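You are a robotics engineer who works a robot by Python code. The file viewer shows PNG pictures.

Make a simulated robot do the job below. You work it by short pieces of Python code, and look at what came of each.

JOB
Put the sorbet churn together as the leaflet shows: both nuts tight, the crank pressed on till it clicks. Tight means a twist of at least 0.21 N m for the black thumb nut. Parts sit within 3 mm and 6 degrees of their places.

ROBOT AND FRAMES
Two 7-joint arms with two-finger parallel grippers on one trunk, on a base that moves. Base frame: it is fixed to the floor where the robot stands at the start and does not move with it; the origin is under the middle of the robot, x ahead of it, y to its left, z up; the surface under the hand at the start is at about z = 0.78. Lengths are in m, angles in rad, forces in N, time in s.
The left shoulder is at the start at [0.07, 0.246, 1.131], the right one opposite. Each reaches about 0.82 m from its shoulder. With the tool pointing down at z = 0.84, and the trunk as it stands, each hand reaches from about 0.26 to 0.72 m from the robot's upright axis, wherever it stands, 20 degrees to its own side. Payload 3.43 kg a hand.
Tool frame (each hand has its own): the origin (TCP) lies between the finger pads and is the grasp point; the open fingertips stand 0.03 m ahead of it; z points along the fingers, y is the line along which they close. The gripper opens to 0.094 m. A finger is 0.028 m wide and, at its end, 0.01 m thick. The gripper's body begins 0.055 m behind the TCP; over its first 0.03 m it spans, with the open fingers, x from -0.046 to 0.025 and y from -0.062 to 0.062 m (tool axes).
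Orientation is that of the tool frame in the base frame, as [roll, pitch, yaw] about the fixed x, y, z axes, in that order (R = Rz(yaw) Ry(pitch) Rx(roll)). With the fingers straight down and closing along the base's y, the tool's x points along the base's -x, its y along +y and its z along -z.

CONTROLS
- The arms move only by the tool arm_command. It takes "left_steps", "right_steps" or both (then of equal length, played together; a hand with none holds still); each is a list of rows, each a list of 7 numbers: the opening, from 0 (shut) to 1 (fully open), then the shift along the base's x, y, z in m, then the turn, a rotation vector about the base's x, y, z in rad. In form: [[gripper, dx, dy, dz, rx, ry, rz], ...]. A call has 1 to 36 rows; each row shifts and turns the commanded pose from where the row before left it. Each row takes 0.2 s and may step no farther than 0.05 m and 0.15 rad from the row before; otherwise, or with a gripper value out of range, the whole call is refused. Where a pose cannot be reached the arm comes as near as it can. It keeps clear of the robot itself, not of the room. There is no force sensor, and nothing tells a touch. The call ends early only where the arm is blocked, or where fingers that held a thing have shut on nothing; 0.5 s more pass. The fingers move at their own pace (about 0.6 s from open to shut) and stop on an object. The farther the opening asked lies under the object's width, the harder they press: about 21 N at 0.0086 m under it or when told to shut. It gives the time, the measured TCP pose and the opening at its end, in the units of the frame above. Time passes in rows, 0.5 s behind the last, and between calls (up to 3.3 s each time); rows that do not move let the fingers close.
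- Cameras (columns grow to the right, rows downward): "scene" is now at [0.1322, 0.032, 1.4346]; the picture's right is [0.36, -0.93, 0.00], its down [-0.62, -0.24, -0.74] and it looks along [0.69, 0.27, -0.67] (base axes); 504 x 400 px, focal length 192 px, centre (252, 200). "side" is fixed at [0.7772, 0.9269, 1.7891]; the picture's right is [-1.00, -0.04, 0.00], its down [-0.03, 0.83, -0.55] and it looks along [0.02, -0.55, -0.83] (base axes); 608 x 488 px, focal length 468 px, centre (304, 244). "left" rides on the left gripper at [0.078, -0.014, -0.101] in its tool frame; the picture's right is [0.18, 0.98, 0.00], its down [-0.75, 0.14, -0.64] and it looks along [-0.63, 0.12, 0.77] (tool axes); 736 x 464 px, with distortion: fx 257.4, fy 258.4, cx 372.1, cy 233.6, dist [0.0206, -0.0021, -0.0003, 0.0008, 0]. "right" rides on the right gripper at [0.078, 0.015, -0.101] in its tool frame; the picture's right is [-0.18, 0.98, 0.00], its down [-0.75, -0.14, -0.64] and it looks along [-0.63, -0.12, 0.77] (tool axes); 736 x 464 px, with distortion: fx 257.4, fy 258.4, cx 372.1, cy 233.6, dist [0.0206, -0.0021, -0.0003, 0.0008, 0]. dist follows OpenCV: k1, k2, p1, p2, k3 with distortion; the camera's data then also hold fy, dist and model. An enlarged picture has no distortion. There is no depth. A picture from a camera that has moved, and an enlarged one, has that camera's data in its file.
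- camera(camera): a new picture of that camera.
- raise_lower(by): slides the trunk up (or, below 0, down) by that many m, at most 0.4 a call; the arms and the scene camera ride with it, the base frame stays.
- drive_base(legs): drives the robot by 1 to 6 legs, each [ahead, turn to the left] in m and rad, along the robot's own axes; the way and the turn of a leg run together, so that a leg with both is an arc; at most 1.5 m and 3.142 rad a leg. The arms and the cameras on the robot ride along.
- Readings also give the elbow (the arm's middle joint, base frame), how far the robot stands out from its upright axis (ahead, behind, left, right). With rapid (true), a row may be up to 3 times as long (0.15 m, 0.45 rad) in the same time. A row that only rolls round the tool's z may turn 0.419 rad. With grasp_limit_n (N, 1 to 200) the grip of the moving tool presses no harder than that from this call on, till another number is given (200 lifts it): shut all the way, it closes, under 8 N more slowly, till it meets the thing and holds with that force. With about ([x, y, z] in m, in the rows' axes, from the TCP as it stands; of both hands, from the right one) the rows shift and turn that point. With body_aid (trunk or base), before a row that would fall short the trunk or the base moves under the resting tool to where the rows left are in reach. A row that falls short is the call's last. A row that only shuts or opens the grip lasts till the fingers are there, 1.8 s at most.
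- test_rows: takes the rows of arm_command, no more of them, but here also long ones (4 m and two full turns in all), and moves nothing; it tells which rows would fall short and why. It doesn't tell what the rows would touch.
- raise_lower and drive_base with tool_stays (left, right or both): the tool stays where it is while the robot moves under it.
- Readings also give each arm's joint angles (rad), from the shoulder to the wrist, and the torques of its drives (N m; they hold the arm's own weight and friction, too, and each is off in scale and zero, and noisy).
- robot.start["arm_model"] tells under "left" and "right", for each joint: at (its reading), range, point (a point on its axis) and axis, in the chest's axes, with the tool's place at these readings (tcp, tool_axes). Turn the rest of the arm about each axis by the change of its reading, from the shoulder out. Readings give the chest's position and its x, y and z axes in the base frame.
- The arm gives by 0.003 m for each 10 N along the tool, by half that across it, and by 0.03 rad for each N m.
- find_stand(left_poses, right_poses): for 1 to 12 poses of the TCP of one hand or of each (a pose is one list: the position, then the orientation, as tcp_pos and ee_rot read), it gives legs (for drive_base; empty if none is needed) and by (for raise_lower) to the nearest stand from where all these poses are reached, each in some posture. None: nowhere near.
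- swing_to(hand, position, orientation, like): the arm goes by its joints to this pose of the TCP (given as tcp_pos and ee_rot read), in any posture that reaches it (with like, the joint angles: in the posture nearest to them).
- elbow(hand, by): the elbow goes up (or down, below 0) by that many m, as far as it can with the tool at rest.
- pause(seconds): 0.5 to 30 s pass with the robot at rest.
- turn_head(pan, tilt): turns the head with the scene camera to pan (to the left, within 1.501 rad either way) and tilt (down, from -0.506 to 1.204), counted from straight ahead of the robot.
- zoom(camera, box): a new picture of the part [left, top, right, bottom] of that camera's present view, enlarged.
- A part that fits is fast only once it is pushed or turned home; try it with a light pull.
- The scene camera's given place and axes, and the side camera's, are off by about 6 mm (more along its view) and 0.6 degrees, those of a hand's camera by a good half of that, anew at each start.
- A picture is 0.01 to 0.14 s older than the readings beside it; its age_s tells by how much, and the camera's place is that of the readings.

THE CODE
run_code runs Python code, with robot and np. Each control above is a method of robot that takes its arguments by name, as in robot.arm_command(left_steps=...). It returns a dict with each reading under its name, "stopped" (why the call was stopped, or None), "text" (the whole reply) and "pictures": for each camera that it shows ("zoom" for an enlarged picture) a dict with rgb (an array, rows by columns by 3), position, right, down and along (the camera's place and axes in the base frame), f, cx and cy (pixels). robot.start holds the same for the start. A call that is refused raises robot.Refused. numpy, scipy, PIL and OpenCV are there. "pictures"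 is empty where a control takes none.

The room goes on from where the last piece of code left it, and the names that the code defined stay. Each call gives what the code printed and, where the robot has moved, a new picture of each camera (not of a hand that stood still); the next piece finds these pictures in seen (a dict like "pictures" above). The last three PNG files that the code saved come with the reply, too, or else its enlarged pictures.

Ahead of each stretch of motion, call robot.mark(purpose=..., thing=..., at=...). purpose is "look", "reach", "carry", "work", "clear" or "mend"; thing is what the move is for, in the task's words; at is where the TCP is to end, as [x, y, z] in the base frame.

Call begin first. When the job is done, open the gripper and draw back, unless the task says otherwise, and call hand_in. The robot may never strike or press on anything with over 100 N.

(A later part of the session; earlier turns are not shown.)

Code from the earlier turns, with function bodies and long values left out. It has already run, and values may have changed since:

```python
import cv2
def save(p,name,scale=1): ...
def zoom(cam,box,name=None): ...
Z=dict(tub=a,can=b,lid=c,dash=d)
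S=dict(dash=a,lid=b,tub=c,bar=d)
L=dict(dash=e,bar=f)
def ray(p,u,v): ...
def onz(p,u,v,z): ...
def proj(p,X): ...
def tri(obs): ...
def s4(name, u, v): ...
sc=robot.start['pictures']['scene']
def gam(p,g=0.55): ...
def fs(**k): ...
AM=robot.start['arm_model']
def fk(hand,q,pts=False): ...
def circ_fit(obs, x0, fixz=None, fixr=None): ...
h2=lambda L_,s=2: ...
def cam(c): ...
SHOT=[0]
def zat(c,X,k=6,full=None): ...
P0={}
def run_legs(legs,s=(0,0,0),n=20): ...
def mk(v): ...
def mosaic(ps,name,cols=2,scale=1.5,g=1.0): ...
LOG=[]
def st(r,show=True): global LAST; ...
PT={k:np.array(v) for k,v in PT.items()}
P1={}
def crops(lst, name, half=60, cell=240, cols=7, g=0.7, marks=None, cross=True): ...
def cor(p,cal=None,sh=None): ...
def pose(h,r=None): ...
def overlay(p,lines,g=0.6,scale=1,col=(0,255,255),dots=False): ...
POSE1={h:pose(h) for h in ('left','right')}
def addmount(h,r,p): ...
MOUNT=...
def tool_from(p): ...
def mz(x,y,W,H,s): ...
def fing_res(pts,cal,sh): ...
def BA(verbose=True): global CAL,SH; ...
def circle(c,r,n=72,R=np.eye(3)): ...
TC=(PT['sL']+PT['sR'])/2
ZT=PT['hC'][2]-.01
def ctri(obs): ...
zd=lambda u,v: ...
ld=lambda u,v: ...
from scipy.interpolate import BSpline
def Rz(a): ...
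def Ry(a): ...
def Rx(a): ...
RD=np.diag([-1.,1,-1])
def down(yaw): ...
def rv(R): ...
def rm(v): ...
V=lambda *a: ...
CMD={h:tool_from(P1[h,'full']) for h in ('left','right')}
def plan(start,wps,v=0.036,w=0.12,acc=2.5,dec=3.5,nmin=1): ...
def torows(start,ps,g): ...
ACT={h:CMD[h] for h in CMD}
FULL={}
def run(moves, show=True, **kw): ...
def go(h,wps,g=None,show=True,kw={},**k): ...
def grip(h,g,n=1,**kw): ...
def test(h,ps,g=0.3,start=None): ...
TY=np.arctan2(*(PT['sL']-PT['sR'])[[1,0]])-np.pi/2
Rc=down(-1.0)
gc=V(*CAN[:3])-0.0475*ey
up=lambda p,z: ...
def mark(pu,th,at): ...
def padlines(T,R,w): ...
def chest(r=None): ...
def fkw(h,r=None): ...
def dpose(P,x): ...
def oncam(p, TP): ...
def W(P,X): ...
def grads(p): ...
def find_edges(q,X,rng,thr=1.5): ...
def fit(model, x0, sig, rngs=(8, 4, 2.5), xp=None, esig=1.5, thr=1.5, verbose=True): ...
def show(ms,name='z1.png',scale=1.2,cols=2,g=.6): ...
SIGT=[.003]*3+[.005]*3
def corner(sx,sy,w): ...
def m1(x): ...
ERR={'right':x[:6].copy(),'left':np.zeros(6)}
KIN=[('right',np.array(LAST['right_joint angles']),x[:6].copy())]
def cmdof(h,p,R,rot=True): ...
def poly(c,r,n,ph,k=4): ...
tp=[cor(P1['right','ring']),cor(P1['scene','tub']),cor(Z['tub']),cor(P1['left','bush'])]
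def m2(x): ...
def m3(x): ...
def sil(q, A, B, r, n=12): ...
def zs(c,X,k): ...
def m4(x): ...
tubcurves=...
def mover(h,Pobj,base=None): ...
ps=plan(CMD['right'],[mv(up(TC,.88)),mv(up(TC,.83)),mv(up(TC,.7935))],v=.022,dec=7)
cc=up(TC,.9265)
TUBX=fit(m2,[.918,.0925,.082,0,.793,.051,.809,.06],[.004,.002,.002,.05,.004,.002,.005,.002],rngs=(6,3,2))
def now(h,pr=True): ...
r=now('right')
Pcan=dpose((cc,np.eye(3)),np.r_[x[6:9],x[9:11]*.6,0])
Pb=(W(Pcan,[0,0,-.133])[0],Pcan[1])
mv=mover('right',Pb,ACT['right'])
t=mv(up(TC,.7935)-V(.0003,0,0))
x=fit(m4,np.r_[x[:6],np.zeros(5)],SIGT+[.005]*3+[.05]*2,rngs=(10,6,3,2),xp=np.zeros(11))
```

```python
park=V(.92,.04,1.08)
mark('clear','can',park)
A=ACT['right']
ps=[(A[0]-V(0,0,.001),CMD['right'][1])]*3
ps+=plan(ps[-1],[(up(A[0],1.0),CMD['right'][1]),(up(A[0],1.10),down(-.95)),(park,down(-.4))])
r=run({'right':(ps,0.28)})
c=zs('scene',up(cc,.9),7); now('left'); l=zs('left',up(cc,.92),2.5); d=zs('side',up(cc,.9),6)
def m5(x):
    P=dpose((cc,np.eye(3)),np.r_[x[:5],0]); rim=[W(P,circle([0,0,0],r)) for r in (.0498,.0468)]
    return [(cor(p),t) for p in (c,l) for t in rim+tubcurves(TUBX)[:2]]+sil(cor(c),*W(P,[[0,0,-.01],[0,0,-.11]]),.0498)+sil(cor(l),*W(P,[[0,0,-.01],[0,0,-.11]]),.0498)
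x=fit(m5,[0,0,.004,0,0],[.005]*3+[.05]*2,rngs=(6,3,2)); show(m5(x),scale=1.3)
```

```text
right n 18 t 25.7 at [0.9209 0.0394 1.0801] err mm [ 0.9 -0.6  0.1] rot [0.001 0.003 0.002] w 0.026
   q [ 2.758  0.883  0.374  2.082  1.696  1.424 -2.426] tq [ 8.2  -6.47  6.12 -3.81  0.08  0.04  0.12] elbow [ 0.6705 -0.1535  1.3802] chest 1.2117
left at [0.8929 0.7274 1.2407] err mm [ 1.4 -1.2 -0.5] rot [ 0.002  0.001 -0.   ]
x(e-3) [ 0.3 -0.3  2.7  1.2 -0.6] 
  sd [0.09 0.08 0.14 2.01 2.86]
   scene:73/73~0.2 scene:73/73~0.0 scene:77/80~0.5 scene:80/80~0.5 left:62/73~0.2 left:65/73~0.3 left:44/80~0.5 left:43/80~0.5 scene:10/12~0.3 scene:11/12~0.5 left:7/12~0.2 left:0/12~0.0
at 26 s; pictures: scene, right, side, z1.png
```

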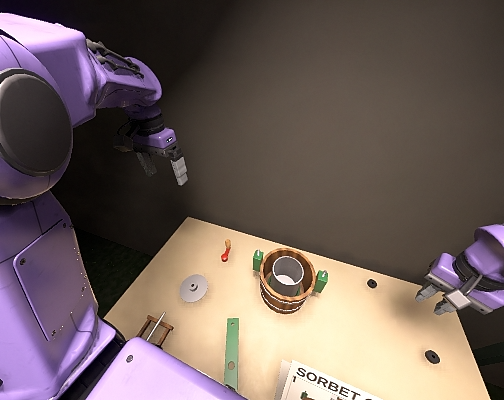

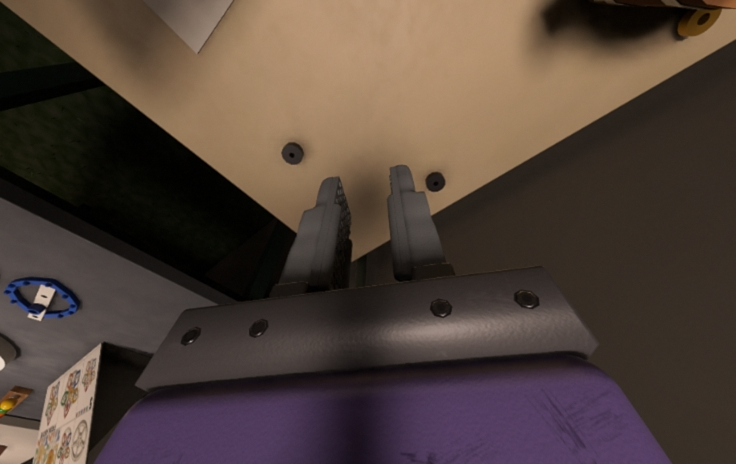

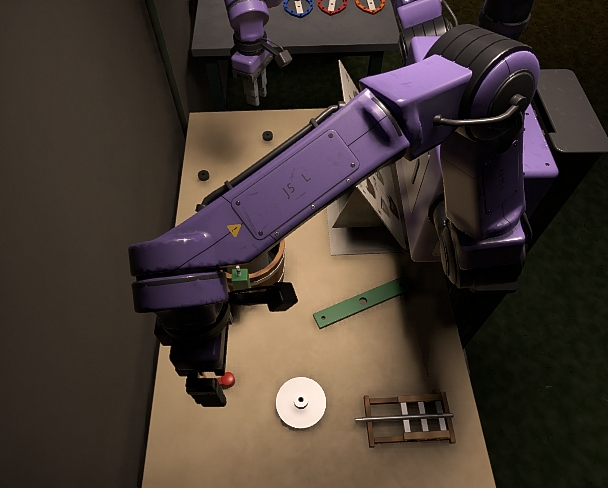

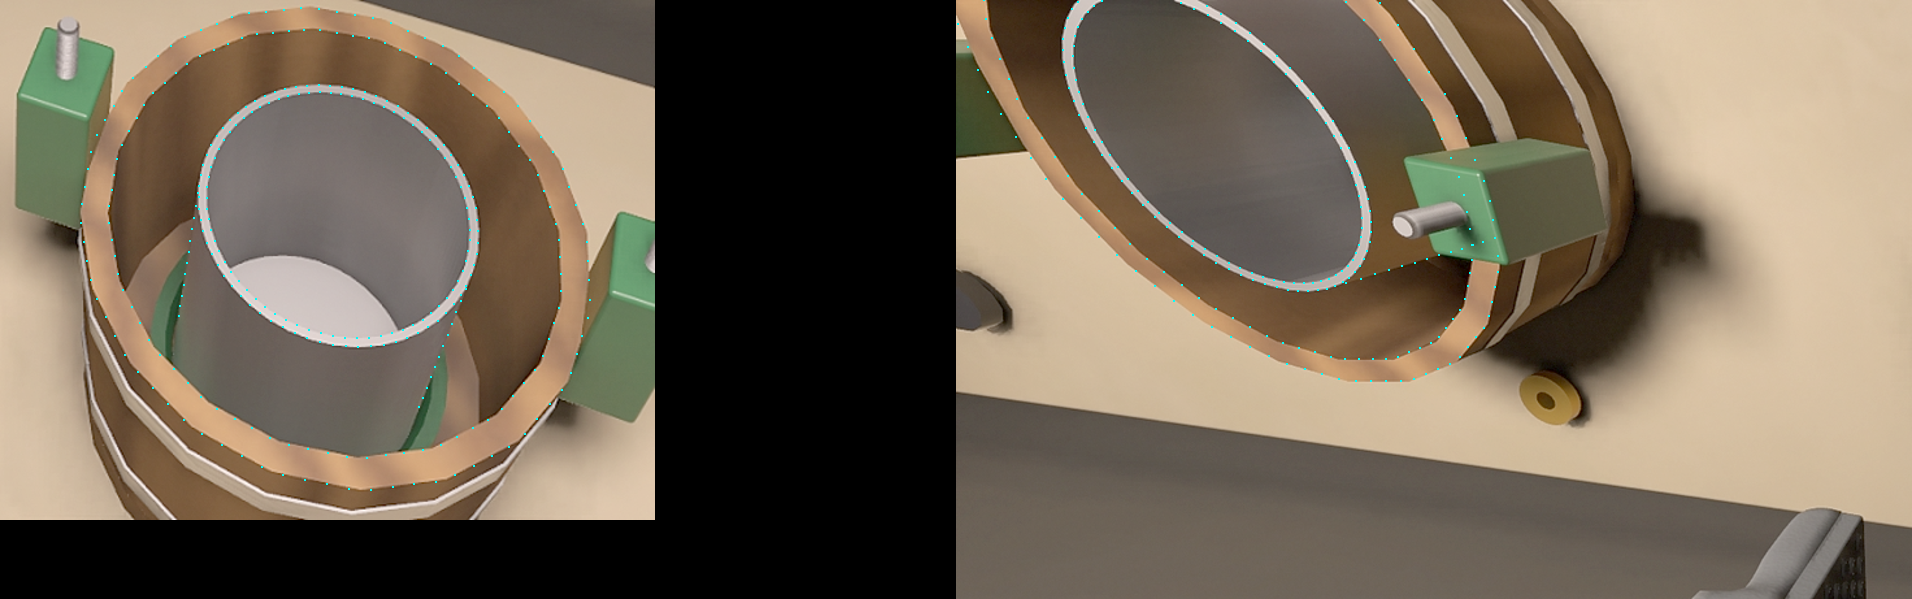

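```python
CANC=cc+x[:3]; print(CANC)
def m6(x):
    A=V(.483,.683+x[0],.7984+x[1]); B=V(.6835,.7002+x[2],.7984+x[3]); o=[]
    for p,(s0,s1) in ((Z['dash'],(.1,.9)),(P0['side','dashT'],(.55,.9)),(P1['scene','dash'],(.6,.9)),(L['dash'],(.03,.8)),(P0['left','dB'],(.03,.4)),(S['dash'],(.05,.9))): o+=sil(cor(p),A+(B-A)*s0,A+(B-A)*s1,.005+x[4],20)
    return o
x=fit(m6,np.zeros(5),[.002]*4+[.0003],rngs=(4,2))
DB=V(.4830,.683+x[0],.7984+x[1]); DT=V(.6835,.7002+x[2],.7984+x[3]); du=(DT-DB)/np.linalg.norm(DT-DB); DY=np.arctan2(du[1],du[0]); DL=np.linalg.norm(DT-DB); print(DB,DT,DY,DL)
for n,(p,u,v,z) in dict(bar_in=(P0['side','dashT'],452/1.5,340/1.5,.7934),bar_in2=(P1['scene','dash'],500/1.7,325/1.7,.7934),tip=(P0['side','dashT'],305/1.5,398/1.5,.7984),step=(P0['side','dashT'],378/1.5,395/1.5,.8034),bot=(Z['dash'],(1738-912)/1.5,349/1.5,.7984)).items(): print(n,(onz(cor(p),u,v,z)-DB)@du)
AL=np.radians(43); Rd=Rz(DY)@Ry(AL)@RD; SG=.151; G=DB+SG*du; G[2]=.7984; gd=G-(.0296-.008)*Rd[:,2]
Rf=Rz(TY)@Ry(AL-np.pi/2)@RD; pf=up(CANC,.8007+SG)-(.0296-.008)*Rf[:,2]
hov=gd+V(.008,0,.035)
pa=plan(CMD['left'],[(gd+V(.03,0,.13),Rd),(hov,Rd)],v=.04); print(len(pa),gd,pf)
pb=plan((gd,Rd),[(gd+V(0,0,.08),Rd),(V(.76,.66,1.12),Rz(DY)@Ry(AL-.9)@RD),(V(.88,.42,1.22),Rf),(up(pf,1.17),Rf),(up(pf,1.11),Rf)]); print(len(pb))
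r=test('left',pa[::2]+[(gd,Rd)]+pb+[(pf,Rf)])
for p,R in pb: print(np.round(p,3),np.round(W((p,R),Rd.T@(DB-gd))[0],3))
```

```text
[0.9335 0.3607 0.9292]
x(e-3) [ 0.6  1.6  0.1 -0.9 -0. ] 
  sd [0.19 0.35 0.11 0.3  0.05]
   side:15/20~0.1 side:16/20~0.1 side:19/20~0.0 side:20/20~0.0 scene:20/20~0.2 scene:18/20~0.4 left:10/20~0.6 left:9/20~0.9 left:12/20~0.3 left:11/20~0.7 scene:9/20~0.9 scene:13/20~0.5
[0.483  0.6836 0.8   ] [0.6835 0.7003 0.7975] 0.08307235843559847 0.20120926580939053
bar_in 0.16573945530024267
bar_in2 0.16707383975110865
tip 0.20080317068547382
step 0.1850019469506357
bot -0.0008223481981678483
15 [0.6481 0.6973 0.8142] [0.9178 0.3594 0.9664]
23
left hand would fall short: row 17, 18, 19, 20, 21, 22, 23, 24, 25, 26, 27, 28, 29, 30, 31, 32, 33 (row 17: joint 1, 4 at its end (1 is at the shoulder); short by 0.011 m and 0.035 rad; another posture of the arm reaches the last pose; with body_aid the robot looks for a place from which the rows are in reach)
[0.648 0.697 0.826] [0.483 0.683 0.811]
[0.651 0.696 0.851] [0.486 0.683 0.834]
[0.658 0.694 0.887] [0.494 0.68  0.86 ]
[0.668 0.691 0.921] [0.507 0.677 0.881]
[0.68  0.687 0.954] [0.524 0.674 0.898]
[0.694 0.682 0.987] [0.546 0.669 0.914]
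[0.709 0.677 1.018] [0.571 0.665 0.927]
[0.725 0.668 1.047] [0.598 0.658 0.94 ]
[0.741 0.656 1.074] [0.628 0.646 0.953]
[0.758 0.638 1.1  ] [0.66  0.63  0.966]
[0.775 0.616 1.123] [0.693 0.61  0.979]
[0.792 0.591 1.143] [0.725 0.586 0.991]
[0.808 0.564 1.159] [0.755 0.559 1.001]
[0.823 0.534 1.172] [0.785 0.531 1.011]
[0.838 0.504 1.184] [0.813 0.502 1.02 ]
[0.854 0.473 1.194] [0.842 0.472 1.028]
[0.87  0.442 1.201] [0.871 0.442 1.035]
[0.887 0.41  1.203] [0.898 0.411 1.037]
[0.903 0.383 1.188] [0.917 0.384 1.022]
[0.914 0.366 1.158] [0.928 0.367 0.993]
[0.917 0.361 1.133] [0.931 0.362 0.967]
[0.918 0.36  1.116] [0.932 0.361 0.95 ]
[0.918 0.359 1.11 ] [0.932 0.361 0.944]
at 26 s; pictures: scene, side
```

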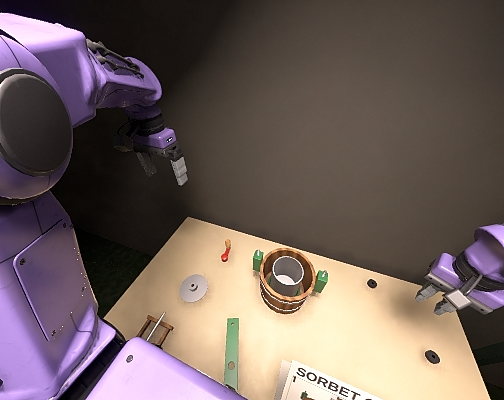

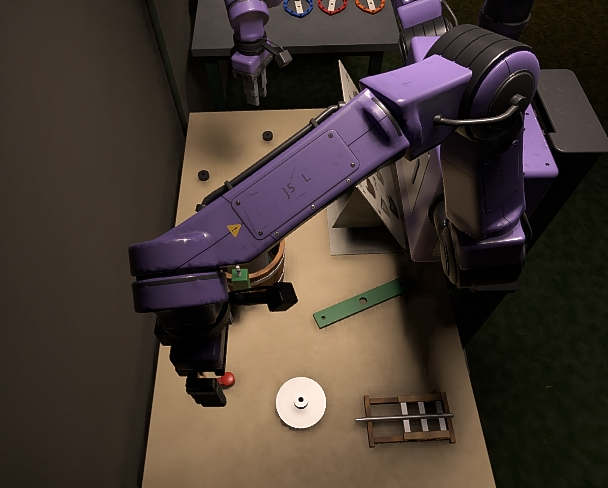

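```python
SG=.138; G=DB+SG*du; G[2]=.7984; gd=G-(.0296-.008)*Rd[:,2]; pf=up(CANC,.8007+SG)-(.0296-.008)*Rf[:,2]; hov=gd+V(.004,0,.035)
pa=plan(CMD['left'],[(gd+V(.06,0,.15),Rd),(hov+V(0,0,.03),Rd),(hov,Rd)],v=.04)
def wpb(): return [(gd+V(0,0,.07),Rd),(V(.90,.70,1.05),Rz(DY)@Ry(AL-1.1)@RD),(V(.97,.50,1.20),Rf),(up(pf,1.19),Rf),(up(pf,1.10),Rf)]
pb=plan((gd,Rd),wpb()); print(len(pb))
r=test('left',pa[::3]+[(gd,Rd)]+pb+[(pf,Rf)])
shL=chest()[0]+chest()[1]@V(.0698,.2462,0); shR=chest()[0]+chest()[1]@V(.0698,-.2462,0)
for p,R in pb: print(np.round(p,3),np.round(W((p,R),Rd.T@(DB-gd))[0],3),round(np.linalg.norm(p-.19*R[:,2]-shL),3))
```

```text
25
left hand would fall short: row 20, 21, 22, 23, 24, 25, 26, 27, 28, 29, 30, 31, 32 (row 20: the arm would meet the robot's body; short by 0.034 m and 0.07 rad; another posture of the arm reaches the last pose; with body_aid the robot looks for a place from which the rows are in reach)
[0.636 0.696 0.826] [0.484 0.684 0.811] 0.372
[0.644 0.696 0.85 ] [0.492 0.684 0.831] 0.356
[0.663 0.697 0.881] [0.513 0.684 0.849] 0.338
[0.687 0.697 0.907] [0.542 0.685 0.86 ] 0.326
[0.715 0.697 0.93 ] [0.575 0.686 0.867] 0.319
[0.743 0.698 0.951] [0.612 0.687 0.872] 0.316
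[0.772 0.698 0.97 ] [0.652 0.688 0.876] 0.316
[0.801 0.697 0.989] [0.692 0.688 0.881] 0.317
[0.828 0.693 1.009] [0.734 0.685 0.888] 0.317
[0.855 0.684 1.03 ] [0.776 0.678 0.899] 0.317
[0.88  0.672 1.053] [0.816 0.666 0.913] 0.316
[0.902 0.654 1.075] [0.852 0.65  0.93 ] 0.313
[0.919 0.632 1.098] [0.883 0.63  0.949] 0.311
[0.932 0.607 1.12 ] [0.908 0.605 0.968] 0.309
[0.942 0.579 1.14 ] [0.927 0.578 0.987] 0.308
[0.949 0.549 1.159] [0.944 0.549 1.006] 0.31
[0.954 0.518 1.175] [0.957 0.518 1.022] 0.313
[0.955 0.484 1.188] [0.964 0.485 1.035] 0.317
[0.95  0.449 1.195] [0.963 0.45  1.042] 0.321
[0.939 0.415 1.193] [0.953 0.417 1.04 ] 0.324
[0.927 0.385 1.178] [0.941 0.386 1.025] 0.325
[0.92  0.366 1.148] [0.935 0.368 0.996] 0.323
[0.918 0.361 1.123] [0.932 0.362 0.97 ] 0.321
[0.918 0.36  1.106] [0.932 0.361 0.953] 0.32
[0.918 0.359 1.1  ] [0.932 0.361 0.947] 0.319
at 26 s; pictures: scene, side
```

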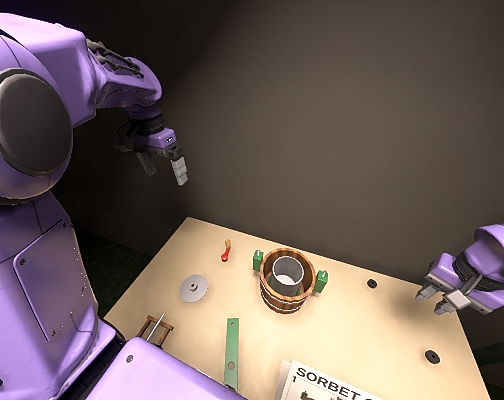

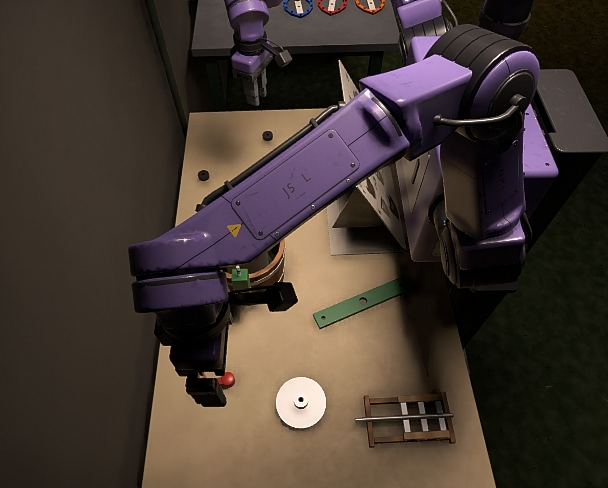

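```python
def fkj(h,q):
    m=AM[h]; R=np.eye(3); t=np.zeros(3); P=[];A=[]
    for i in range(7):
        p=np.array(m['point'][i]); a=np.array(m['axis'][i]); a=a/np.linalg.norm(a)
        P.append(R@p+t);A.append(R@a); Ri=cv2.Rodrigues(a*(q[i]-m['at'][i]))[0]
        t=R@(p-Ri@p)+t; R=R@Ri
    c,C=CH; T=c+C@(R@np.array(m['tcp'])+t); RT=C@R@np.array(m['tool_axes']).T; P=c+np.array(P)@C.T; A=np.array(A)@C.T
    return T,RT,P,np.vstack([np.cross(A,T-P).T,A.T])
CH=chest()
def ik(h,q,p,R,lim=True,it=40):
    q=np.array(q,float); rg=np.array(AM[h]['range'])
    for _ in range(it):
        T,RT,P,J=fkj(h,q); e=np.r_[p-T,rv(R@RT.T)]
        if np.abs(e).max()<1e-5: break
        free=np.ones(7,bool)
        for k in range(3):
            Jf=J*free; dq=Jf.T@np.linalg.solve(Jf@Jf.T+1e-5*np.eye(6),e)
            bad=lim&(((q+dq>rg[:,1]-.03)&(dq>0))|((q+dq<rg[:,0]+.03)&(dq<0)))
            if not bad.any(): break
            free&=~bad
        q+=dq*min(1,.2/np.abs(dq).max())
    return q,np.abs(e).max(),P
def sim(h,ps,q=None,pr=1):
    q=np.array(LAST[h+'_joint angles'] if q is None else q)
    for i,(p,R) in enumerate(ps):
        q,e,P=ik(h,q,p,R)
        if pr and (i%pr==0 or i==len(ps)-1): print(i,np.round(q,2),'elb',np.round(P[3],3),'wr',np.round(P[5],3),'%.3f'%e)
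    return q
q=sim('right',plan(POSE1['right'],[(up(gc,1.1),Rc),(up(gc,1.0),Rc),(up(gc,.965),Rc)]),LOG[1]['right_joint angles'],pr=20); print(LOG[2]['right_joint angles'])
q=sim('left',pa+[(gd,Rd)]+pb+[(pf,Rf)],pr=2)
```

```text
0 [ 2.42  0.16  0.94  1.27  1.92  1.83 -2.88] elb [0.765 0.048 1.418] wr [0.998 0.289 1.421] 0.000
14 [ 2.37  0.73  0.47  2.08  1.63  1.06 -1.47] elb [ 0.744 -0.115  1.353] wr [0.923 0.089 1.155] 0.000
[2.367, 0.744, 0.473, 2.08, 1.62, 1.075, -1.477]
0 [ 2.91 -0.13 -0.56  1.74  0.68 -1.56 -0.13] elb [0.624 0.534 1.488] wr [0.89  0.728 1.421] 0.000
2 [ 2.88 -0.16 -0.56  1.89  0.63 -1.5  -0.17] elb [0.634 0.527 1.484] wr [0.879 0.724 1.366] 0.000
4 [ 2.79 -0.17 -0.56  2.03  0.58 -1.41 -0.21] elb [0.657 0.524 1.474] wr [0.865 0.719 1.296] 0.000
6 [ 2.66 -0.15 -0.54  2.13  0.52 -1.3  -0.24] elb [0.691 0.53  1.455] wr [0.848 0.715 1.223] 0.000
8 [ 2.47 -0.11 -0.52  2.19  0.48 -1.16 -0.27] elb [0.734 0.544 1.422] wr [0.828 0.71  1.147] 0.000
10 [ 2.25 -0.05 -0.48  2.19  0.44 -1.   -0.3 ] elb [0.775 0.563 1.373] wr [0.802 0.707 1.071] 0.000
12 [ 2.06  0.03 -0.44  2.16  0.42 -0.8  -0.37] elb [0.799 0.587 1.324] wr [0.772 0.707 1.012] 0.000
14 [ 1.98  0.06 -0.42  2.12  0.42 -0.75 -0.37] elb [0.806 0.594 1.302] wr [0.768 0.707 0.988] 0.000
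16 [ 1.9   0.08 -0.4   2.07  0.42 -0.71 -0.38] elb [0.811 0.601 1.28 ] wr [0.765 0.707 0.965] 0.000
18 [ 2.15  0.04 -0.45  2.2   0.42 -0.73 -0.41] elb [0.787 0.589 1.348] wr [0.775 0.706 1.033] 0.000
20 [ 2.42  0.01 -0.47  2.27  0.43 -0.71 -0.45] elb [0.744 0.578 1.411] wr [0.792 0.704 1.104] 0.000
22 [ 2.62  0.   -0.46  2.28  0.46 -0.66 -0.48] elb [0.7   0.574 1.449] wr [0.806 0.701 1.157] 0.000
24 [ 2.77  0.01 -0.42  2.28  0.49 -0.56 -0.52] elb [0.662 0.574 1.472] wr [0.817 0.692 1.198] 0.000
26 [ 2.91  0.01 -0.33  2.29  0.52 -0.44 -0.55] elb [0.627 0.57  1.487] wr [0.826 0.667 1.234] 0.000
28 [ 2.92 -0.14 -0.26  2.26  1.02 -0.38 -0.89] elb [0.625 0.523 1.486] wr [0.841 0.631 1.254] 0.012
30 [ 2.92 -0.14 -0.09  2.2   1.08 -0.2  -0.9 ] elb [0.626 0.518 1.486] wr [0.866 0.58  1.259] 0.036
32 [ 2.92 -0.19  0.09  2.15  1.   -0.03 -0.75] elb [0.626 0.498 1.482] wr [0.879 0.516 1.262] 0.054
34 [ 2.92 -0.26  0.16  2.07 -0.32 -0.03  0.65] elb [0.626 0.478 1.478] wr [0.892 0.478 1.273] 0.080
36 [ 2.92 -0.26  0.19  2.08 -0.32 -0.02  0.65] elb [0.626 0.477 1.477] wr [0.889 0.47  1.268] 0.098
38 [ 2.92 -0.26  0.22  2.08 -0.49 -0.04  0.85] elb [0.626 0.476 1.477] wr [0.886 0.461 1.265] 0.101
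40 [ 2.92 -0.26  0.22  2.1  -0.49 -0.03  0.85] elb [0.626 0.476 1.477] wr [0.883 0.462 1.262] 0.103
code31:22: RuntimeWarning: divide by zero encountered in scalar divide
  q+=dq*min(1,.2/np.abs(dq).max())
41 [ 2.92 -0.26  0.23  2.1  -0.49 -0.04  0.85] elb [0.626 0.475 1.477] wr [0.882 0.458 1.261] 0.170
at 26 s; pictures: none, as the robot has not moved
```

```python
def swivel(h,q,p,R,ang,n=20):
    q=np.array(q,float)
    for _ in range(n):
        T,RT,P,J=fkj(h,q); nv=np.linalg.svd(J)[2][-1]; ax=P[5]-P[1]; ax/=np.linalg.norm(ax)
        e0=np.cross(ax,P[3]-P[1]); e1=np.cross(ax,fkj(h,q+1e-4*nv)[2][3]-P[1]); da=np.cross(e0,e1)@ax/(e0@e0)/1e-4
        q=ik(h,q+nv*ang/n/da,p,R,lim=False)[0]
    return q
hov=gd+V(.008,0,.07)
q0=sim('left',pa[:-3]+[(hov,Rd)],pr=0)
pdn=plan(pb[-1],[(pf,Rf)])
for ang in (-.5,-.8,-1.1,-1.4):
    q=swivel('left',q0,hov,Rd,ang); print('swivel',ang,np.round(q,2))
    sim('left',[(gd,Rd)]+pb+pdn,q,pr=4)
```

```text
swivel -0.5 [ 2.28  0.45 -0.32  2.18 -0.3  -0.9   0.27]
0 [ 2.    0.5  -0.21  2.03 -0.36 -0.78  0.28] elb [0.766 0.708 1.289] wr [0.764 0.707 0.953] 0.000
4 [ 2.47  0.44 -0.35  2.25 -0.35 -0.8   0.25] elb [0.707 0.693 1.397] wr [0.784 0.705 1.07 ] 0.000
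8 [ 2.86  0.39 -0.35  2.28 -0.36 -0.67  0.22] elb [0.627 0.676 1.457] wr [0.812 0.698 1.178] 0.000
12 [ 2.93 -0.12 -0.31  2.29  0.88 -0.44 -0.79] elb [0.622 0.531 1.488] wr [0.828 0.648 1.25 ] 0.000
16 [ 2.93 -0.36 -0.11  2.18  1.48 -0.34 -1.06] elb [0.624 0.458 1.472] wr [0.873 0.558 1.27 ] 0.044
20 [ 2.93 -0.35  0.21  2.06  0.2  -0.02  0.24] elb [0.623 0.45  1.469] wr [0.89  0.45  1.265] 0.089
24 [ 2.93 -0.35  0.29  2.18  0.2   0.11  0.24] elb [0.623 0.448 1.469] wr [0.858 0.441 1.229] 0.081
28 [ 2.79 -0.32  0.68  2.26  1.01  0.66 -0.69] elb [0.652 0.448 1.456] wr [0.779 0.349 1.162] 0.000
32 [ 2.46 -0.37  0.61  2.18  0.7   0.9  -0.58] elb [0.725 0.442 1.401] wr [0.779 0.349 1.083] 0.000
swivel -0.8 [ 2.38  0.72 -0.26  2.18 -0.58 -1.1   0.58]
0 [ 2.05  0.78 -0.11  2.03 -0.69 -0.99  0.6 ] elb [0.716 0.768 1.28 ] wr [0.764 0.707 0.953] 0.000
4 [ 2.59  0.72 -0.31  2.25 -0.65 -1.01  0.59] elb [0.658 0.755 1.378] wr [0.784 0.705 1.07 ] 0.000
8 [ 2.91  0.51 -0.33  2.28 -0.54 -0.74  0.4 ] elb [0.61  0.706 1.446] wr [0.812 0.698 1.178] 0.000
12 [ 2.93 -0.11 -0.31  2.29  0.85 -0.43 -0.77] elb [0.621 0.534 1.489] wr [0.828 0.648 1.25 ] 0.000
16 [ 2.93 -0.35 -0.1   2.18  1.46 -0.33 -1.06] elb [0.623 0.46  1.473] wr [0.872 0.557 1.27 ] 0.044
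20 [ 2.93 -0.34  0.21  2.06  0.12 -0.03  0.31] elb [0.623 0.453 1.471] wr [0.89  0.451 1.267] 0.089
24 [ 2.93 -0.34  0.27  2.18  0.11  0.1   0.31] elb [0.622 0.451 1.47 ] wr [0.86  0.446 1.233] 0.086
28 [ 2.8  -0.33  0.68  2.26  1.01  0.66 -0.69] elb [0.651 0.447 1.456] wr [0.779 0.349 1.162] 0.000
32 [ 2.46 -0.37  0.61  2.18  0.7   0.9  -0.58] elb [0.724 0.441 1.401] wr [0.779 0.349 1.083] 0.000
swivel -1.1 [ 2.48  1.   -0.24  2.18 -0.74 -1.36  0.83]
0 [ 2.07  1.09  0.03  2.03 -0.9  -1.29  0.85] elb [0.651 0.815 1.25 ] wr [0.764 0.707 0.953] 0.000
4 [ 2.74  1.02 -0.32  2.25 -0.83 -1.31  0.85] elb [0.602 0.807 1.334] wr [0.784 0.705 1.07 ] 0.000
8 [ 2.9   0.48 -0.33  2.28 -0.5  -0.72  0.36] elb [0.614 0.699 1.449] wr [0.812 0.698 1.178] 0.000
12 [ 2.93 -0.12 -0.31  2.29  0.88 -0.44 -0.79] elb [0.622 0.531 1.488] wr [0.828 0.648 1.25 ] 0.000
16 [ 2.93 -0.36 -0.11  2.18  1.49 -0.34 -1.07] elb [0.624 0.457 1.472] wr [0.873 0.558 1.27 ] 0.044
20 [ 2.93 -0.35  0.21  2.06  0.21 -0.02  0.23] elb [0.624 0.45  1.469] wr [0.89  0.449 1.264] 0.089
24 [ 2.93 -0.35  0.29  2.18  0.21  0.11  0.23] elb [0.623 0.448 1.469] wr [0.857 0.44  1.228] 0.080
28 [ 2.77 -0.29  0.69  2.26  1.    0.7  -0.72] elb [0.659 0.456 1.456] wr [0.779 0.349 1.162] 0.000
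32 [ 2.45 -0.36  0.61  2.18  0.7   0.91 -0.59] elb [0.726 0.443 1.401] wr [0.779 0.349 1.083] 0.000
swivel -1.4 [ 2.65  1.27 -0.29  2.18 -0.82 -1.65  1.03]
0 [ 1.99  1.32  0.21  2.03 -0.98 -1.53  0.99] elb [0.601 0.834 1.218] wr [0.764 0.707 0.953] 0.000
4 [ 2.87  1.18 -0.38  2.25 -0.88 -1.49  0.97] elb [0.572 0.826 1.301] wr [0.784 0.705 1.07 ] 0.000
8 [ 2.9   0.51 -0.33  2.28 -0.53 -0.74  0.39] elb [0.611 0.704 1.447] wr [0.812 0.698 1.178] 0.000
12 [ 2.93 -0.11 -0.31  2.29  0.86 -0.44 -0.77] elb [0.621 0.533 1.489] wr [0.828 0.648 1.25 ] 0.000
16 [ 2.93 -0.35 -0.1   2.18  1.47 -0.33 -1.06] elb [0.623 0.459 1.473] wr [0.872 0.558 1.27 ] 0.044
20 [ 2.93 -0.35  0.21  2.06  0.14 -0.03  0.29] elb [0.623 0.452 1.47 ] wr [0.89  0.451 1.266] 0.089
24 [ 2.86 -0.04  0.77  2.27  1.26  0.79 -1.17] elb [0.636 0.525 1.483] wr [0.779 0.349 1.236] 0.000
28 [ 2.69 -0.2   0.71  2.26  0.95  0.81 -0.83] elb [0.68  0.483 1.453] wr [0.779 0.349 1.162] 0.000
32 [ 2.45 -0.36  0.61  2.18  0.7   0.91 -0.59] elb [0.727 0.444 1.401] wr [0.779 0.349 1.083] 0.000
at 26 s; pictures: none, as the robot has not moved
```

```python
def boxl(lo,hi):
    c=[[ (lo,hi)[i][0],(lo,hi)[j][1],(lo,hi)[k][2]] for i in (0,1) for j in (0,1) for k in (0,1)]
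    return [np.array([c[a],c[b]]) for a in range(8) for b in range(a) if bin(a^b).count('1')==1]
def hand_lines(h,w):
    L_=[]
    for s in (1,-1): L_+=boxl([-.014,s*w/2,.012],[.014,s*(w/2+.010),.03])+boxl([-.014,s*w/2,-.072],[.014,s*(w/2+.016),.012])
    L_+=boxl([-.021,-.051,-.075],[.021,.051,-.055])+boxl([-.025,-.051,-.10],[.025,.051,-.075])+boxl([-.047,-.018,-.115],[-.025,.018,-.075])
    t,M=MOUNT[h]; L_+=[l@M.T+t for l in boxl([-.014,-.014,-.024],[.014,.014,.003])]
    L_+=[np.array([t-.012*M[:,2],[.03,0,-.125]])]
    return L_
def hand_pts(h,w): return np.concatenate([np.linspace(l[0],l[1],max(2,int(np.linalg.norm(l[1]-l[0])/.012)+2)) for l in hand_lines(h,w)])
def sdbox(X,c,hs,R=np.eye(3)):
    q=np.abs((X-c)@R)-hs; return np.linalg.norm(np.maximum(q,0),axis=-1)+np.minimum(q.max(-1),0)
def sdcyl(X,c,r,z0,z1):
    q=np.stack([np.linalg.norm(X[:,:2]-np.array(c)[:2],axis=1)-r,np.abs(X[:,2]-(z0+z1)/2)-(z1-z0)/2],-1); return np.linalg.norm(np.maximum(q,0),axis=-1)+np.minimum(q.max(-1),0)
LFL=ctri([(Z['leaf'],509/2,625/2),(P0['right','leafL'],566,234)]); LFR=onz(cor(Z['leaf']),435/2,87/2,LFL[0][2]); LFB=onz(cor(Z['leaf']),719/2,897/2,.782); print(LFL,LFR,LFB); LFL=LFL[0]
e2=(LFL-LFR)/np.linalg.norm(LFL-LFR); e3=LFL-LFB; e3-=e2*(e3@e2); hl=np.linalg.norm(e3); e3/=hl; RL=np.array([np.cross(e2,e3),e2,e3]).T
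sc['cam']='scene'; sc['shot']=0
print('wall',onz(cor(sc),1150/3,795/3,0),onz(cor(sc),1360/3,850/3,0),onz(cor(sc),160/3,568/3,0),onz(cor(sc),355/3,612/3,0))
ENV=dict(table=lambda X:X[:,2]-ZT,tub=lambda X:sdcyl(X,TC,.0925-np.clip(.9187-X[:,2],0,1)*.07,ZT,.9187),can=lambda X:sdcyl(X,TC,.052,.8,.93),
 postL=lambda X:np.minimum(sdbox(X,up(PT['sL'],.922),V(.015,.012,.0385),Rz(TY)),sdcyl(X,PT['sL'],.004,.96,.991)),
 postR=lambda X:np.minimum(sdbox(X,up(PT['sR'],.922),V(.015,.012,.0385),Rz(TY)),sdcyl(X,PT['sR'],.004,.96,.991)),
 leaf=lambda X:sdbox(X,(LFL+LFR)/2-e3*hl/2,V(.002,np.linalg.norm(LFL-LFR)/2,hl/2),RL),
 prop=lambda X:sdbox(X,up((LFL+LFR)/2,.88),V(.03,.17,.1),Rz(TY)),
 wall=lambda X:(V(1.165,.38,0)-X)@V(np.cos(TY),np.sin(TY),0),
 lid=lambda X:np.minimum(sdcyl(X,PT['lid'],.053,ZT,.794),sdcyl(X,PT['lid'],.014,ZT,.81)),
 crank=lambda X:np.minimum(sdcyl(X,PT['knob'],.011,ZT,.844),sdcyl(X,[.9504,.6266],.013,ZT,.802)))
def clear(X,r=0,skip=()):
    d={k:float((f(X)-r).min()) for k,f in ENV.items() if k not in skip}; k=min(d,key=d.get); return round(d[k],4),k
def arm_sph(T,R,P):
    X=np.vstack([T-.125*R[:,2],T-.16*R[:,2],np.linspace(P[5],P[3],8),np.linspace(P[3],P[1],5)]); return X,np.r_[.04,.05,.06,[.055]*7,[.065]*5]
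now('right'); Pr=dpose(ACT['right'],np.r_[KIN[0][2]])
a=zs('side',Pr[0]+V(0,0,.1),4); b_=zs('scene',Pr[0]+V(0,0,.08),3.5); P_=tool_from(P0['left','full'])
def hl_(P,h,w): return [W(P,l) for l in hand_lines(h,w)]+[W(P,circle([0,0,z],r_)) for z,r_ in ((-.125,.04),(-.16,.05),(-.19,.06))]
mosaic([overlay(a,hl_(Pr,'right',.026),scale=1.4),overlay(b_,hl_(Pr,'right',.026),scale=1.4),overlay(Z['rob'],hl_(P_,'left',.094),scale=1.4)],'z1.png',scale=1)
```

```text
(array([0.693 , 0.2963, 1.0429]), [0.0001, 0.0001]) [ 0.728  -0.1207  1.0429] [0.5432 0.2817 0.782 ]
wall [ 1.271 -0.673  0.   ] [ 1.3012 -1.1527  0.    ] [0.8957 2.8559 0.    ] [0.9967 1.9352 0.    ]
right at [0.9209 0.0394 1.0801] err mm [ 0.9 -0.6  0.1] rot [0.001 0.003 0.002]
at 26 s; pictures: z1.png
```

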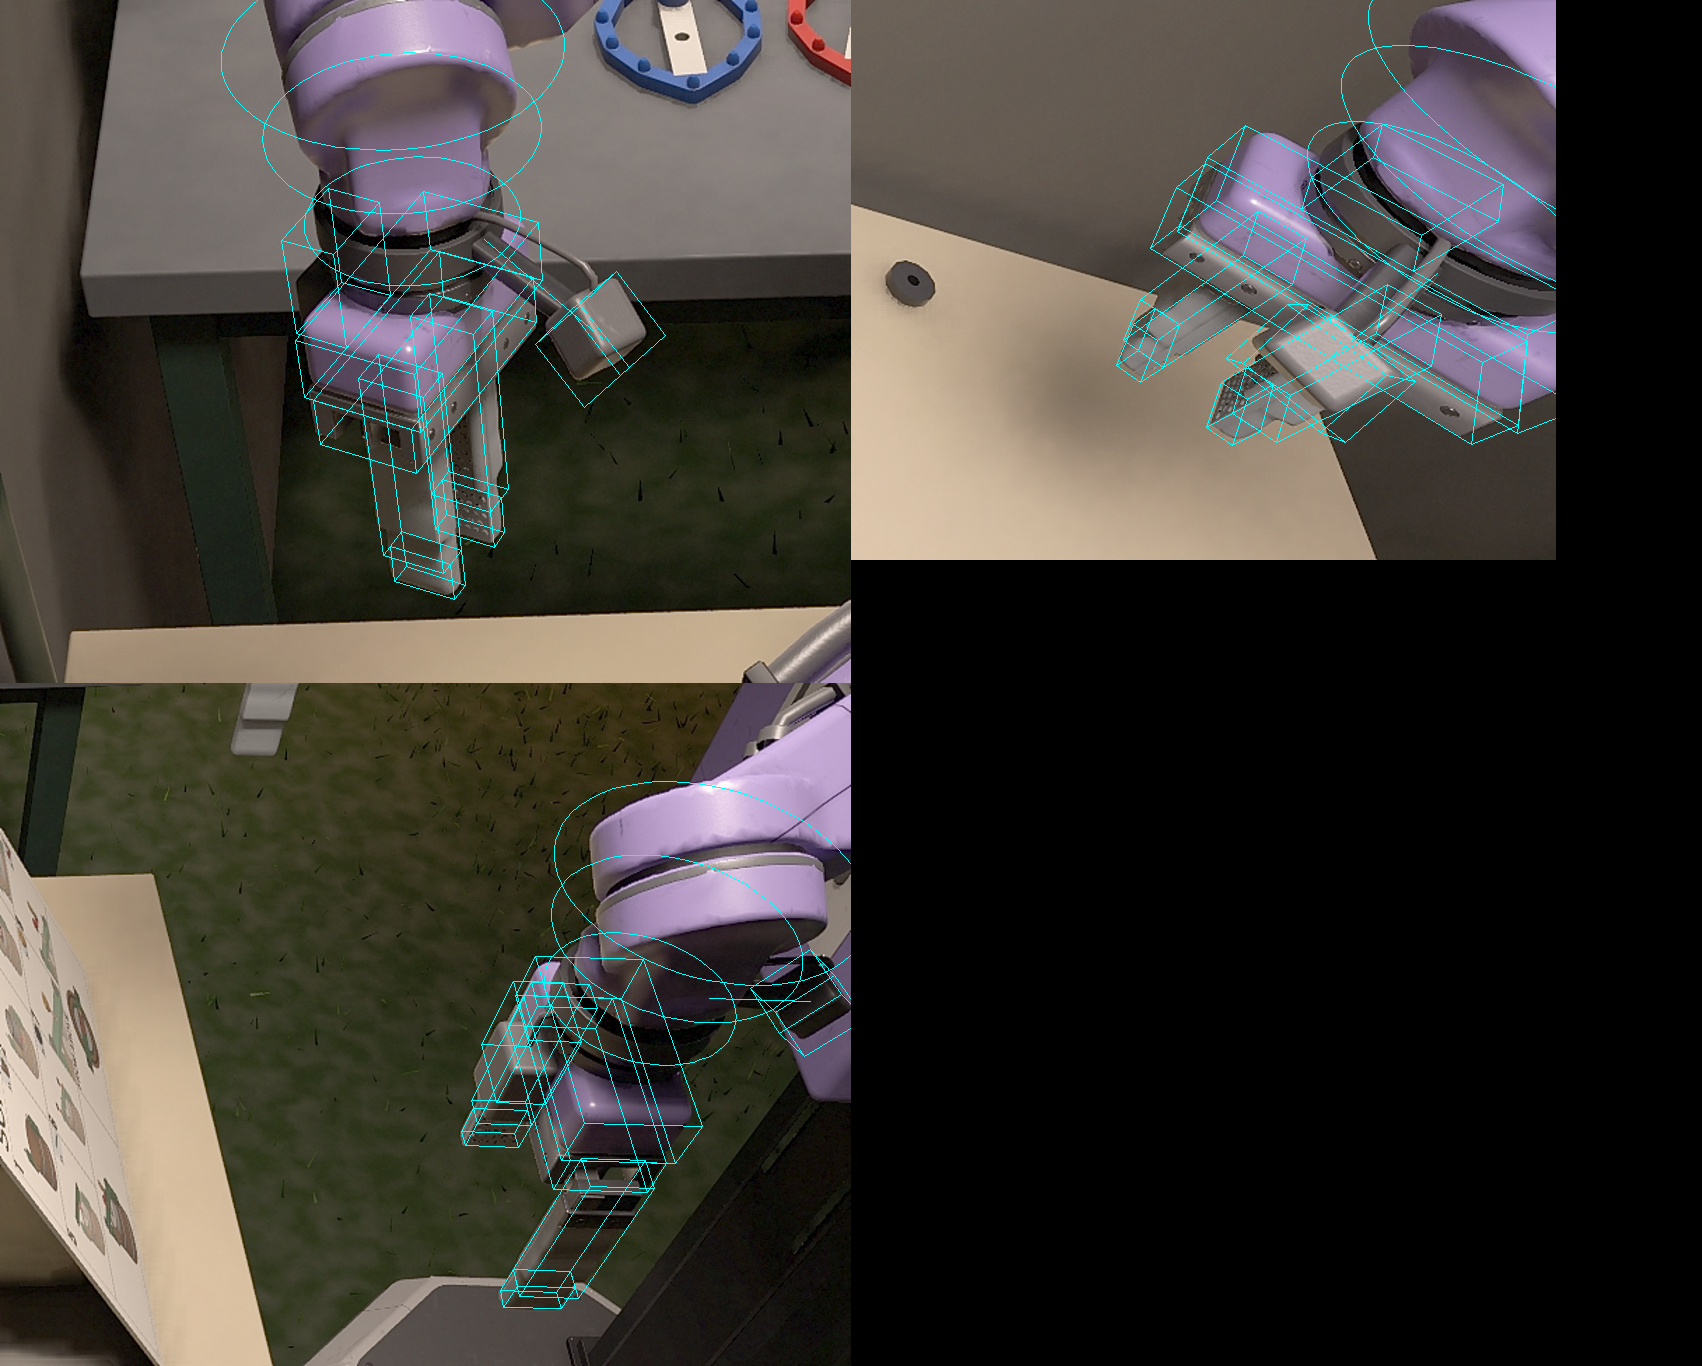

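```python
import time
_hl=hand_lines
def hand_lines(h,w): return _hl(h,w)+boxl([-.047,-.018,-.08],[-.025,.018,-.066])
def coarse(start,wps,n=16):
    P=np.array([start[0]]+[p for p,_ in wps]); Rs=[start[1]]+[R for _,R in wps]; m=len(P); k=min(2,m-1)
    B=BSpline(np.r_[[0]*k,np.linspace(0,1,m-k+1),[1]*k],np.eye(m),k)(np.linspace(0,1,n+1)[1:]); dv=[rv(Rs[i]@Rs[i-1].T) for i in range(1,m)]; out=[]
    for b in B:
        cb=np.cumsum(b[::-1])[::-1]; R=Rs[0]
        for i in range(1,m): R=cv2.Rodrigues(dv[i-1]*cb[i])[0]@R
        out.append((b@P,R))
    return out
def check(h,ps,q=None,w=.03,held=None,skip=(),pr=0,lim=False,it=8):
    q=np.array(LAST[h+'_joint angles'] if q is None else q); HP=hand_pts(h,w); rg=np.array(AM[h]['range']); out=[]
    for i,(p,R) in enumerate(ps):
        q,e,P=ik(h,q,p,R,lim=lim,it=it); X,r_=arm_sph(p,R,P)
        o=dict(q=q,e=e,lim=np.minimum(q-rg[:,0],rg[:,1]-q).min(),hand=clear(W((p,R),HP),0,skip),arm=clear(X,r_,skip),held=clear(W((p,R),held),0,skip) if held is not None else (1,''),elb=P[3]); out.append(o)
        if pr and (i%pr==0 or i==len(ps)-1): print(i,np.round(p,3),np.round(q,2),'elb',np.round(P[3],2),'%.3f lim %.2f'%(e,o['lim']),o['hand'],o['arm'],o['held'] if held is not None else '')
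    return out
dv_=V(-du[1],du[0],0); DPTS=(np.array([DB]+[DB+s*du+t*dv_ for s in (.015,.06,.107) for t in (-.043,0,.043)])-gd)@Rd
qg=sim('left',pa+[(gd,Rd)],pr=0)
def wpx(v): return [(gd+V(0,0,.07),Rd),(v[0:3],rm(v[3:6])@RD),(v[6:9],rm(v[9:12])@RD),(up(pf,1.108),Rf)]
def cost(v):
    ps=coarse((gd,Rd),wpx(v),14)+coarse((up(pf,1.108),Rf),[(pf,Rf)],3); o=check('left',ps,qg,.01,DPTS,it=4); c=0; qp=qg
    for i,s in enumerate(o):
        c+=200*max(0,.2-s['lim'])**2+30*max(0,.5-abs(s['q'][5]))**2+5e3*max(0,.035-s['arm'][0])**2+((s['q']-qp)**2).sum()*.5+20*max(0,-.0-s['q'][1])**2; qp=s['q']
        if 1<i<14: c+=2e4*max(0,.025-s['held'][0])**2+2e4*max(0,.03-s['hand'][0])**2
    return c+2*sum(np.linalg.norm(a[0]-b[0]) for a,b in zip(ps,ps[1:]))
rng=np.random.default_rng(0); v=V(.75,.55,.95,0,0,0,.88,.38,1.14,0,-.6,0); sg=np.array([.03]*3+[.2]*3+[.03]*3+[.2]*3); best=cost(v); t0=time.time(); n=0; s_=1
while time.time()-t0<45:
    v2=v+s_*sg*rng.normal(size=12)*(rng.random(12)<.5); c=cost(v2); n+=1
    if c<best: v,best=v2,c; s_=min(1.5,s_*1.3)
    else: s_=max(.08,s_*.95)
print(n,best,v); VD=v
pb=plan((gd,Rd),wpx(v)); o=check('left',pb+plan(pb[-1],[(pf,Rf)]),qg,.01,DPTS,pr=1)
```

```text
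1195 3.739169314972963 [ 0.7709  0.6114  0.9134 -0.4201  0.7285 -0.6701  0.9975  0.2751  1.172  -1.0397 -0.9612  0.3319]
0 [0.636 0.696 0.825] [ 1.9   0.08 -0.4   2.06  0.42 -0.72 -0.38] elb [0.81 0.6  1.28] 0.000 lim 0.45 (0.0134, 'table') (0.0859, 'lid') (0.0293, 'table')
1 [0.641 0.693 0.849] [ 1.99  0.06 -0.41  2.12  0.41 -0.76 -0.39] elb [0.81 0.59 1.3 ] 0.000 lim 0.40 (0.0372, 'table') (0.1045, 'lid') (0.0525, 'table')
2 [0.657 0.682 0.876] [ 2.09  0.03 -0.4   2.14  0.4  -0.86 -0.41] elb [0.8  0.59 1.33] 0.000 lim 0.37 (0.0629, 'table') (0.1224, 'lid') (0.0761, 'table')
3 [0.676 0.67  0.89 ] [ 2.15  0.03 -0.36  2.13  0.39 -0.95 -0.43] elb [0.79 0.58 1.35] 0.000 lim 0.39 (0.0755, 'table') (0.1308, 'lid') (0.0858, 'table')
4 [0.695 0.659 0.897] [ 2.17  0.03 -0.32  2.09  0.38 -1.03 -0.45] elb [0.79 0.58 1.35] 0.000 lim 0.42 (0.082, 'table') (0.1361, 'lid') (0.089, 'table')
5 [0.716 0.645 0.902] [ 2.19  0.05 -0.27  2.04  0.39 -1.1  -0.48] elb [0.78 0.59 1.36] 0.000 lim 0.45 (0.0809, 'lid') (0.1409, 'lid') (0.088, 'table')
6 [0.739 0.625 0.913] [ 2.23  0.08 -0.21  2.01  0.41 -1.18 -0.5 ] elb [0.78 0.59 1.37] 0.000 lim 0.48 (0.0857, 'lid') (0.1438, 'postL') (0.088, 'table')
7 [0.762 0.603 0.927] [ 2.29  0.11 -0.16  1.99  0.46 -1.22 -0.51] elb [0.77 0.6  1.38] 0.000 lim 0.52 (0.0996, 'lid') (0.1382, 'postL') (0.0898, 'table')
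8 [0.783 0.579 0.942] [ 2.35  0.16 -0.12  1.99  0.51 -1.23 -0.52] elb [0.75 0.61 1.39] 0.000 lim 0.52 (0.1064, 'postL') (0.1315, 'postL') (0.0931, 'table')
9 [0.802 0.556 0.959] [ 2.4   0.2  -0.08  2.    0.56 -1.22 -0.52] elb [0.74 0.62 1.4 ] 0.000 lim 0.51 (0.0933, 'postL') (0.123, 'postL') (0.0979, 'table')
10 [0.819 0.534 0.975] [ 2.46  0.23 -0.04  2.02  0.61 -1.18 -0.53] elb [0.73 0.63 1.41] 0.000 lim 0.49 (0.0831, 'postL') (0.1179, 'postL') (0.1038, 'table')
11 [0.835 0.513 0.99 ] [ 2.51  0.27 -0.01  2.05  0.66 -1.12 -0.54] elb [0.72 0.64 1.42] 0.000 lim 0.46 (0.0713, 'postL') (0.1155, 'postL') (0.1067, 'tub')
12 [0.85  0.492 1.006] [ 2.55  0.31  0.03  2.07  0.71 -1.04 -0.56] elb [0.71 0.65 1.43] 0.000 lim 0.41 (0.0505, 'postL') (0.115, 'postL') (0.0846, 'postL')
13 [0.865 0.472 1.021] [ 2.59  0.34  0.07  2.11  0.76 -0.94 -0.59] elb [0.7  0.66 1.43] 0.000 lim 0.37 (0.0416, 'postL') (0.1158, 'postL') (0.062, 'postL')
14 [0.878 0.452 1.036] [ 2.62  0.38  0.12  2.14  0.81 -0.83 -0.63] elb [0.69 0.67 1.43] 0.000 lim 0.34 (0.0354, 'postL') (0.1178, 'postL') (0.0461, 'tub')
15 [0.891 0.433 1.051] [ 2.64  0.43  0.17  2.17  0.87 -0.7  -0.69] elb [0.68 0.68 1.43] 0.000 lim 0.32 (0.0481, 'postL') (0.1207, 'postL') (0.028, 'tub')
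16 [0.904 0.413 1.066] [ 2.65  0.48  0.24  2.21  0.92 -0.55 -0.77] elb [0.67 0.69 1.43] 0.000 lim 0.31 (0.0682, 'postL') (0.1249, 'postL') (0.0248, 'tub')
17 [0.916 0.395 1.08 ] [ 2.63  0.56  0.34  2.24  0.98 -0.35 -0.89] elb [0.67 0.7  1.42] 0.000 lim 0.28 (0.0844, 'postL') (0.131, 'postL') (0.0312, 'can')
18 [0.928 0.376 1.094] [ 2.54  0.67  0.51  2.26  1.02 -0.08 -1.06] elb [0.68 0.73 1.39] 0.000 lim 0.25 (0.0945, 'postL') (0.1394, 'postL') (0.0403, 'can')
19 [0.938 0.36  1.107] [ 2.33  0.82  0.8   2.28  0.87  0.28 -1.16] elb [0.69 0.76 1.34] 0.000 lim 0.23 (0.1088, 'postL') (0.1505, 'postL') (0.0302, 'postR')
20 [0.946 0.345 1.118] [ 2.22  0.8   0.96  2.29  0.66  0.53 -1.08] elb [0.71 0.75 1.33] 0.000 lim 0.22 (0.1187, 'postR') (0.1637, 'postL') (0.0198, 'postR')
21 [0.95  0.336 1.125] [ 2.23  0.71  1.    2.3   0.57  0.71 -1.03] elb [0.72 0.73 1.34] 0.000 lim 0.22 (0.1217, 'postR') (0.1772, 'postL') (0.0235, 'postR')
22 [0.95  0.332 1.129] [ 2.28  0.62  1.    2.29  0.56  0.86 -1.04] elb [0.73 0.71 1.36] 0.000 lim 0.22 (0.1244, 'postR') (0.1887, 'postL') (0.0232, 'postR')
23 [0.948 0.332 1.129] [ 2.34  0.53  0.99  2.29  0.61  0.96 -1.08] elb [0.73 0.69 1.38] 0.000 lim 0.23 (0.1256, 'postR') (0.1865, 'leaf') (0.0203, 'postR')
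24 [0.943 0.335 1.126] [ 2.4   0.46  0.98  2.28  0.68  1.04 -1.15] elb [0.72 0.67 1.4 ] 0.000 lim 0.23 (0.1237, 'postR') (0.1804, 'leaf') (0.0263, 'postR')
25 [0.936 0.341 1.122] [ 2.45  0.39  0.97  2.28  0.76  1.1  -1.22] elb [0.72 0.65 1.41] 0.000 lim 0.24 (0.1204, 'leaf') (0.1746, 'leaf') (0.0168, 'postR')
26 [0.929 0.348 1.117] [ 2.49  0.33  0.96  2.27  0.84  1.16 -1.3 ] elb [0.71 0.63 1.43] 0.000 lim 0.24 (0.1139, 'leaf') (0.1686, 'leaf') (0.0248, 'postR')
27 [0.923 0.354 1.112] [ 2.52  0.28  0.95  2.27  0.9   1.2  -1.36] elb [0.71 0.62 1.43] 0.000 lim 0.24 (0.1086, 'leaf') (0.1637, 'leaf') (0.03, 'can')
28 [0.919 0.358 1.109] [ 2.53  0.26  0.95  2.27  0.93  1.23 -1.4 ] elb [0.71 0.61 1.44] 0.000 lim 0.24 (0.1049, 'leaf') (0.1604, 'leaf') (0.0265, 'can')
29 [0.918 0.359 1.108] [ 2.53  0.25  0.95  2.27  0.95  1.24 -1.42] elb [0.71 0.61 1.44] 0.000 lim 0.24 (0.1035, 'leaf') (0.1592, 'leaf') (0.0253, 'can')
30 [0.918 0.359 1.097] [ 2.51  0.23  0.93  2.27  0.91  1.23 -1.38] elb [0.71 0.6  1.43] 0.000 lim 0.24 (0.0967, 'leaf') (0.1493, 'leaf') (0.0141, 'can')
31 [0.918 0.359 1.072] [ 2.46  0.19  0.9   2.27  0.83  1.23 -1.3 ] elb [0.73 0.59 1.43] 0.000 lim 0.24 (0.0846, 'leaf') (0.1277, 'leaf') (-0.0112, 'can')
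32 [0.918 0.359 1.037] [ 2.39  0.13  0.85  2.26  0.73  1.24 -1.19] elb [0.74 0.58 1.41] 0.000 lim 0.25 (0.0758, 'can') (0.0991, 'leaf') (-0.0462, 'can')
33 [0.918 0.359 1.001] [ 2.31  0.06  0.8   2.24  0.63  1.25 -1.1 ] elb [0.76 0.56 1.39] 0.000 lim 0.28 (0.0408, 'can') (0.0735, 'leaf') (-0.0683, 'tub')
34 [0.918 0.359 0.975] [ 2.24  0.02  0.76  2.21  0.56  1.26 -1.04] elb [0.77 0.55 1.37] 0.000 lim 0.31 (0.0148, 'can') (0.0578, 'leaf') (-0.0573, 'tub')
35 [0.918 0.359 0.959] [ 2.2  -0.01  0.73  2.19  0.52  1.27 -1.01] elb [0.78 0.54 1.36] 0.000 lim 0.33 (-0.0013, 'can') (0.05, 'leaf') (-0.052, 'tub')
36 [0.918 0.359 0.953] [ 2.18 -0.02  0.72  2.18  0.5   1.27 -1.  ] elb [0.78 0.54 1.36] 0.000 lim 0.34 (-0.0073, 'can') (0.0476, 'leaf') (-0.058, 'tub')
at 26 s; pictures: none, as the robot has not moved
```

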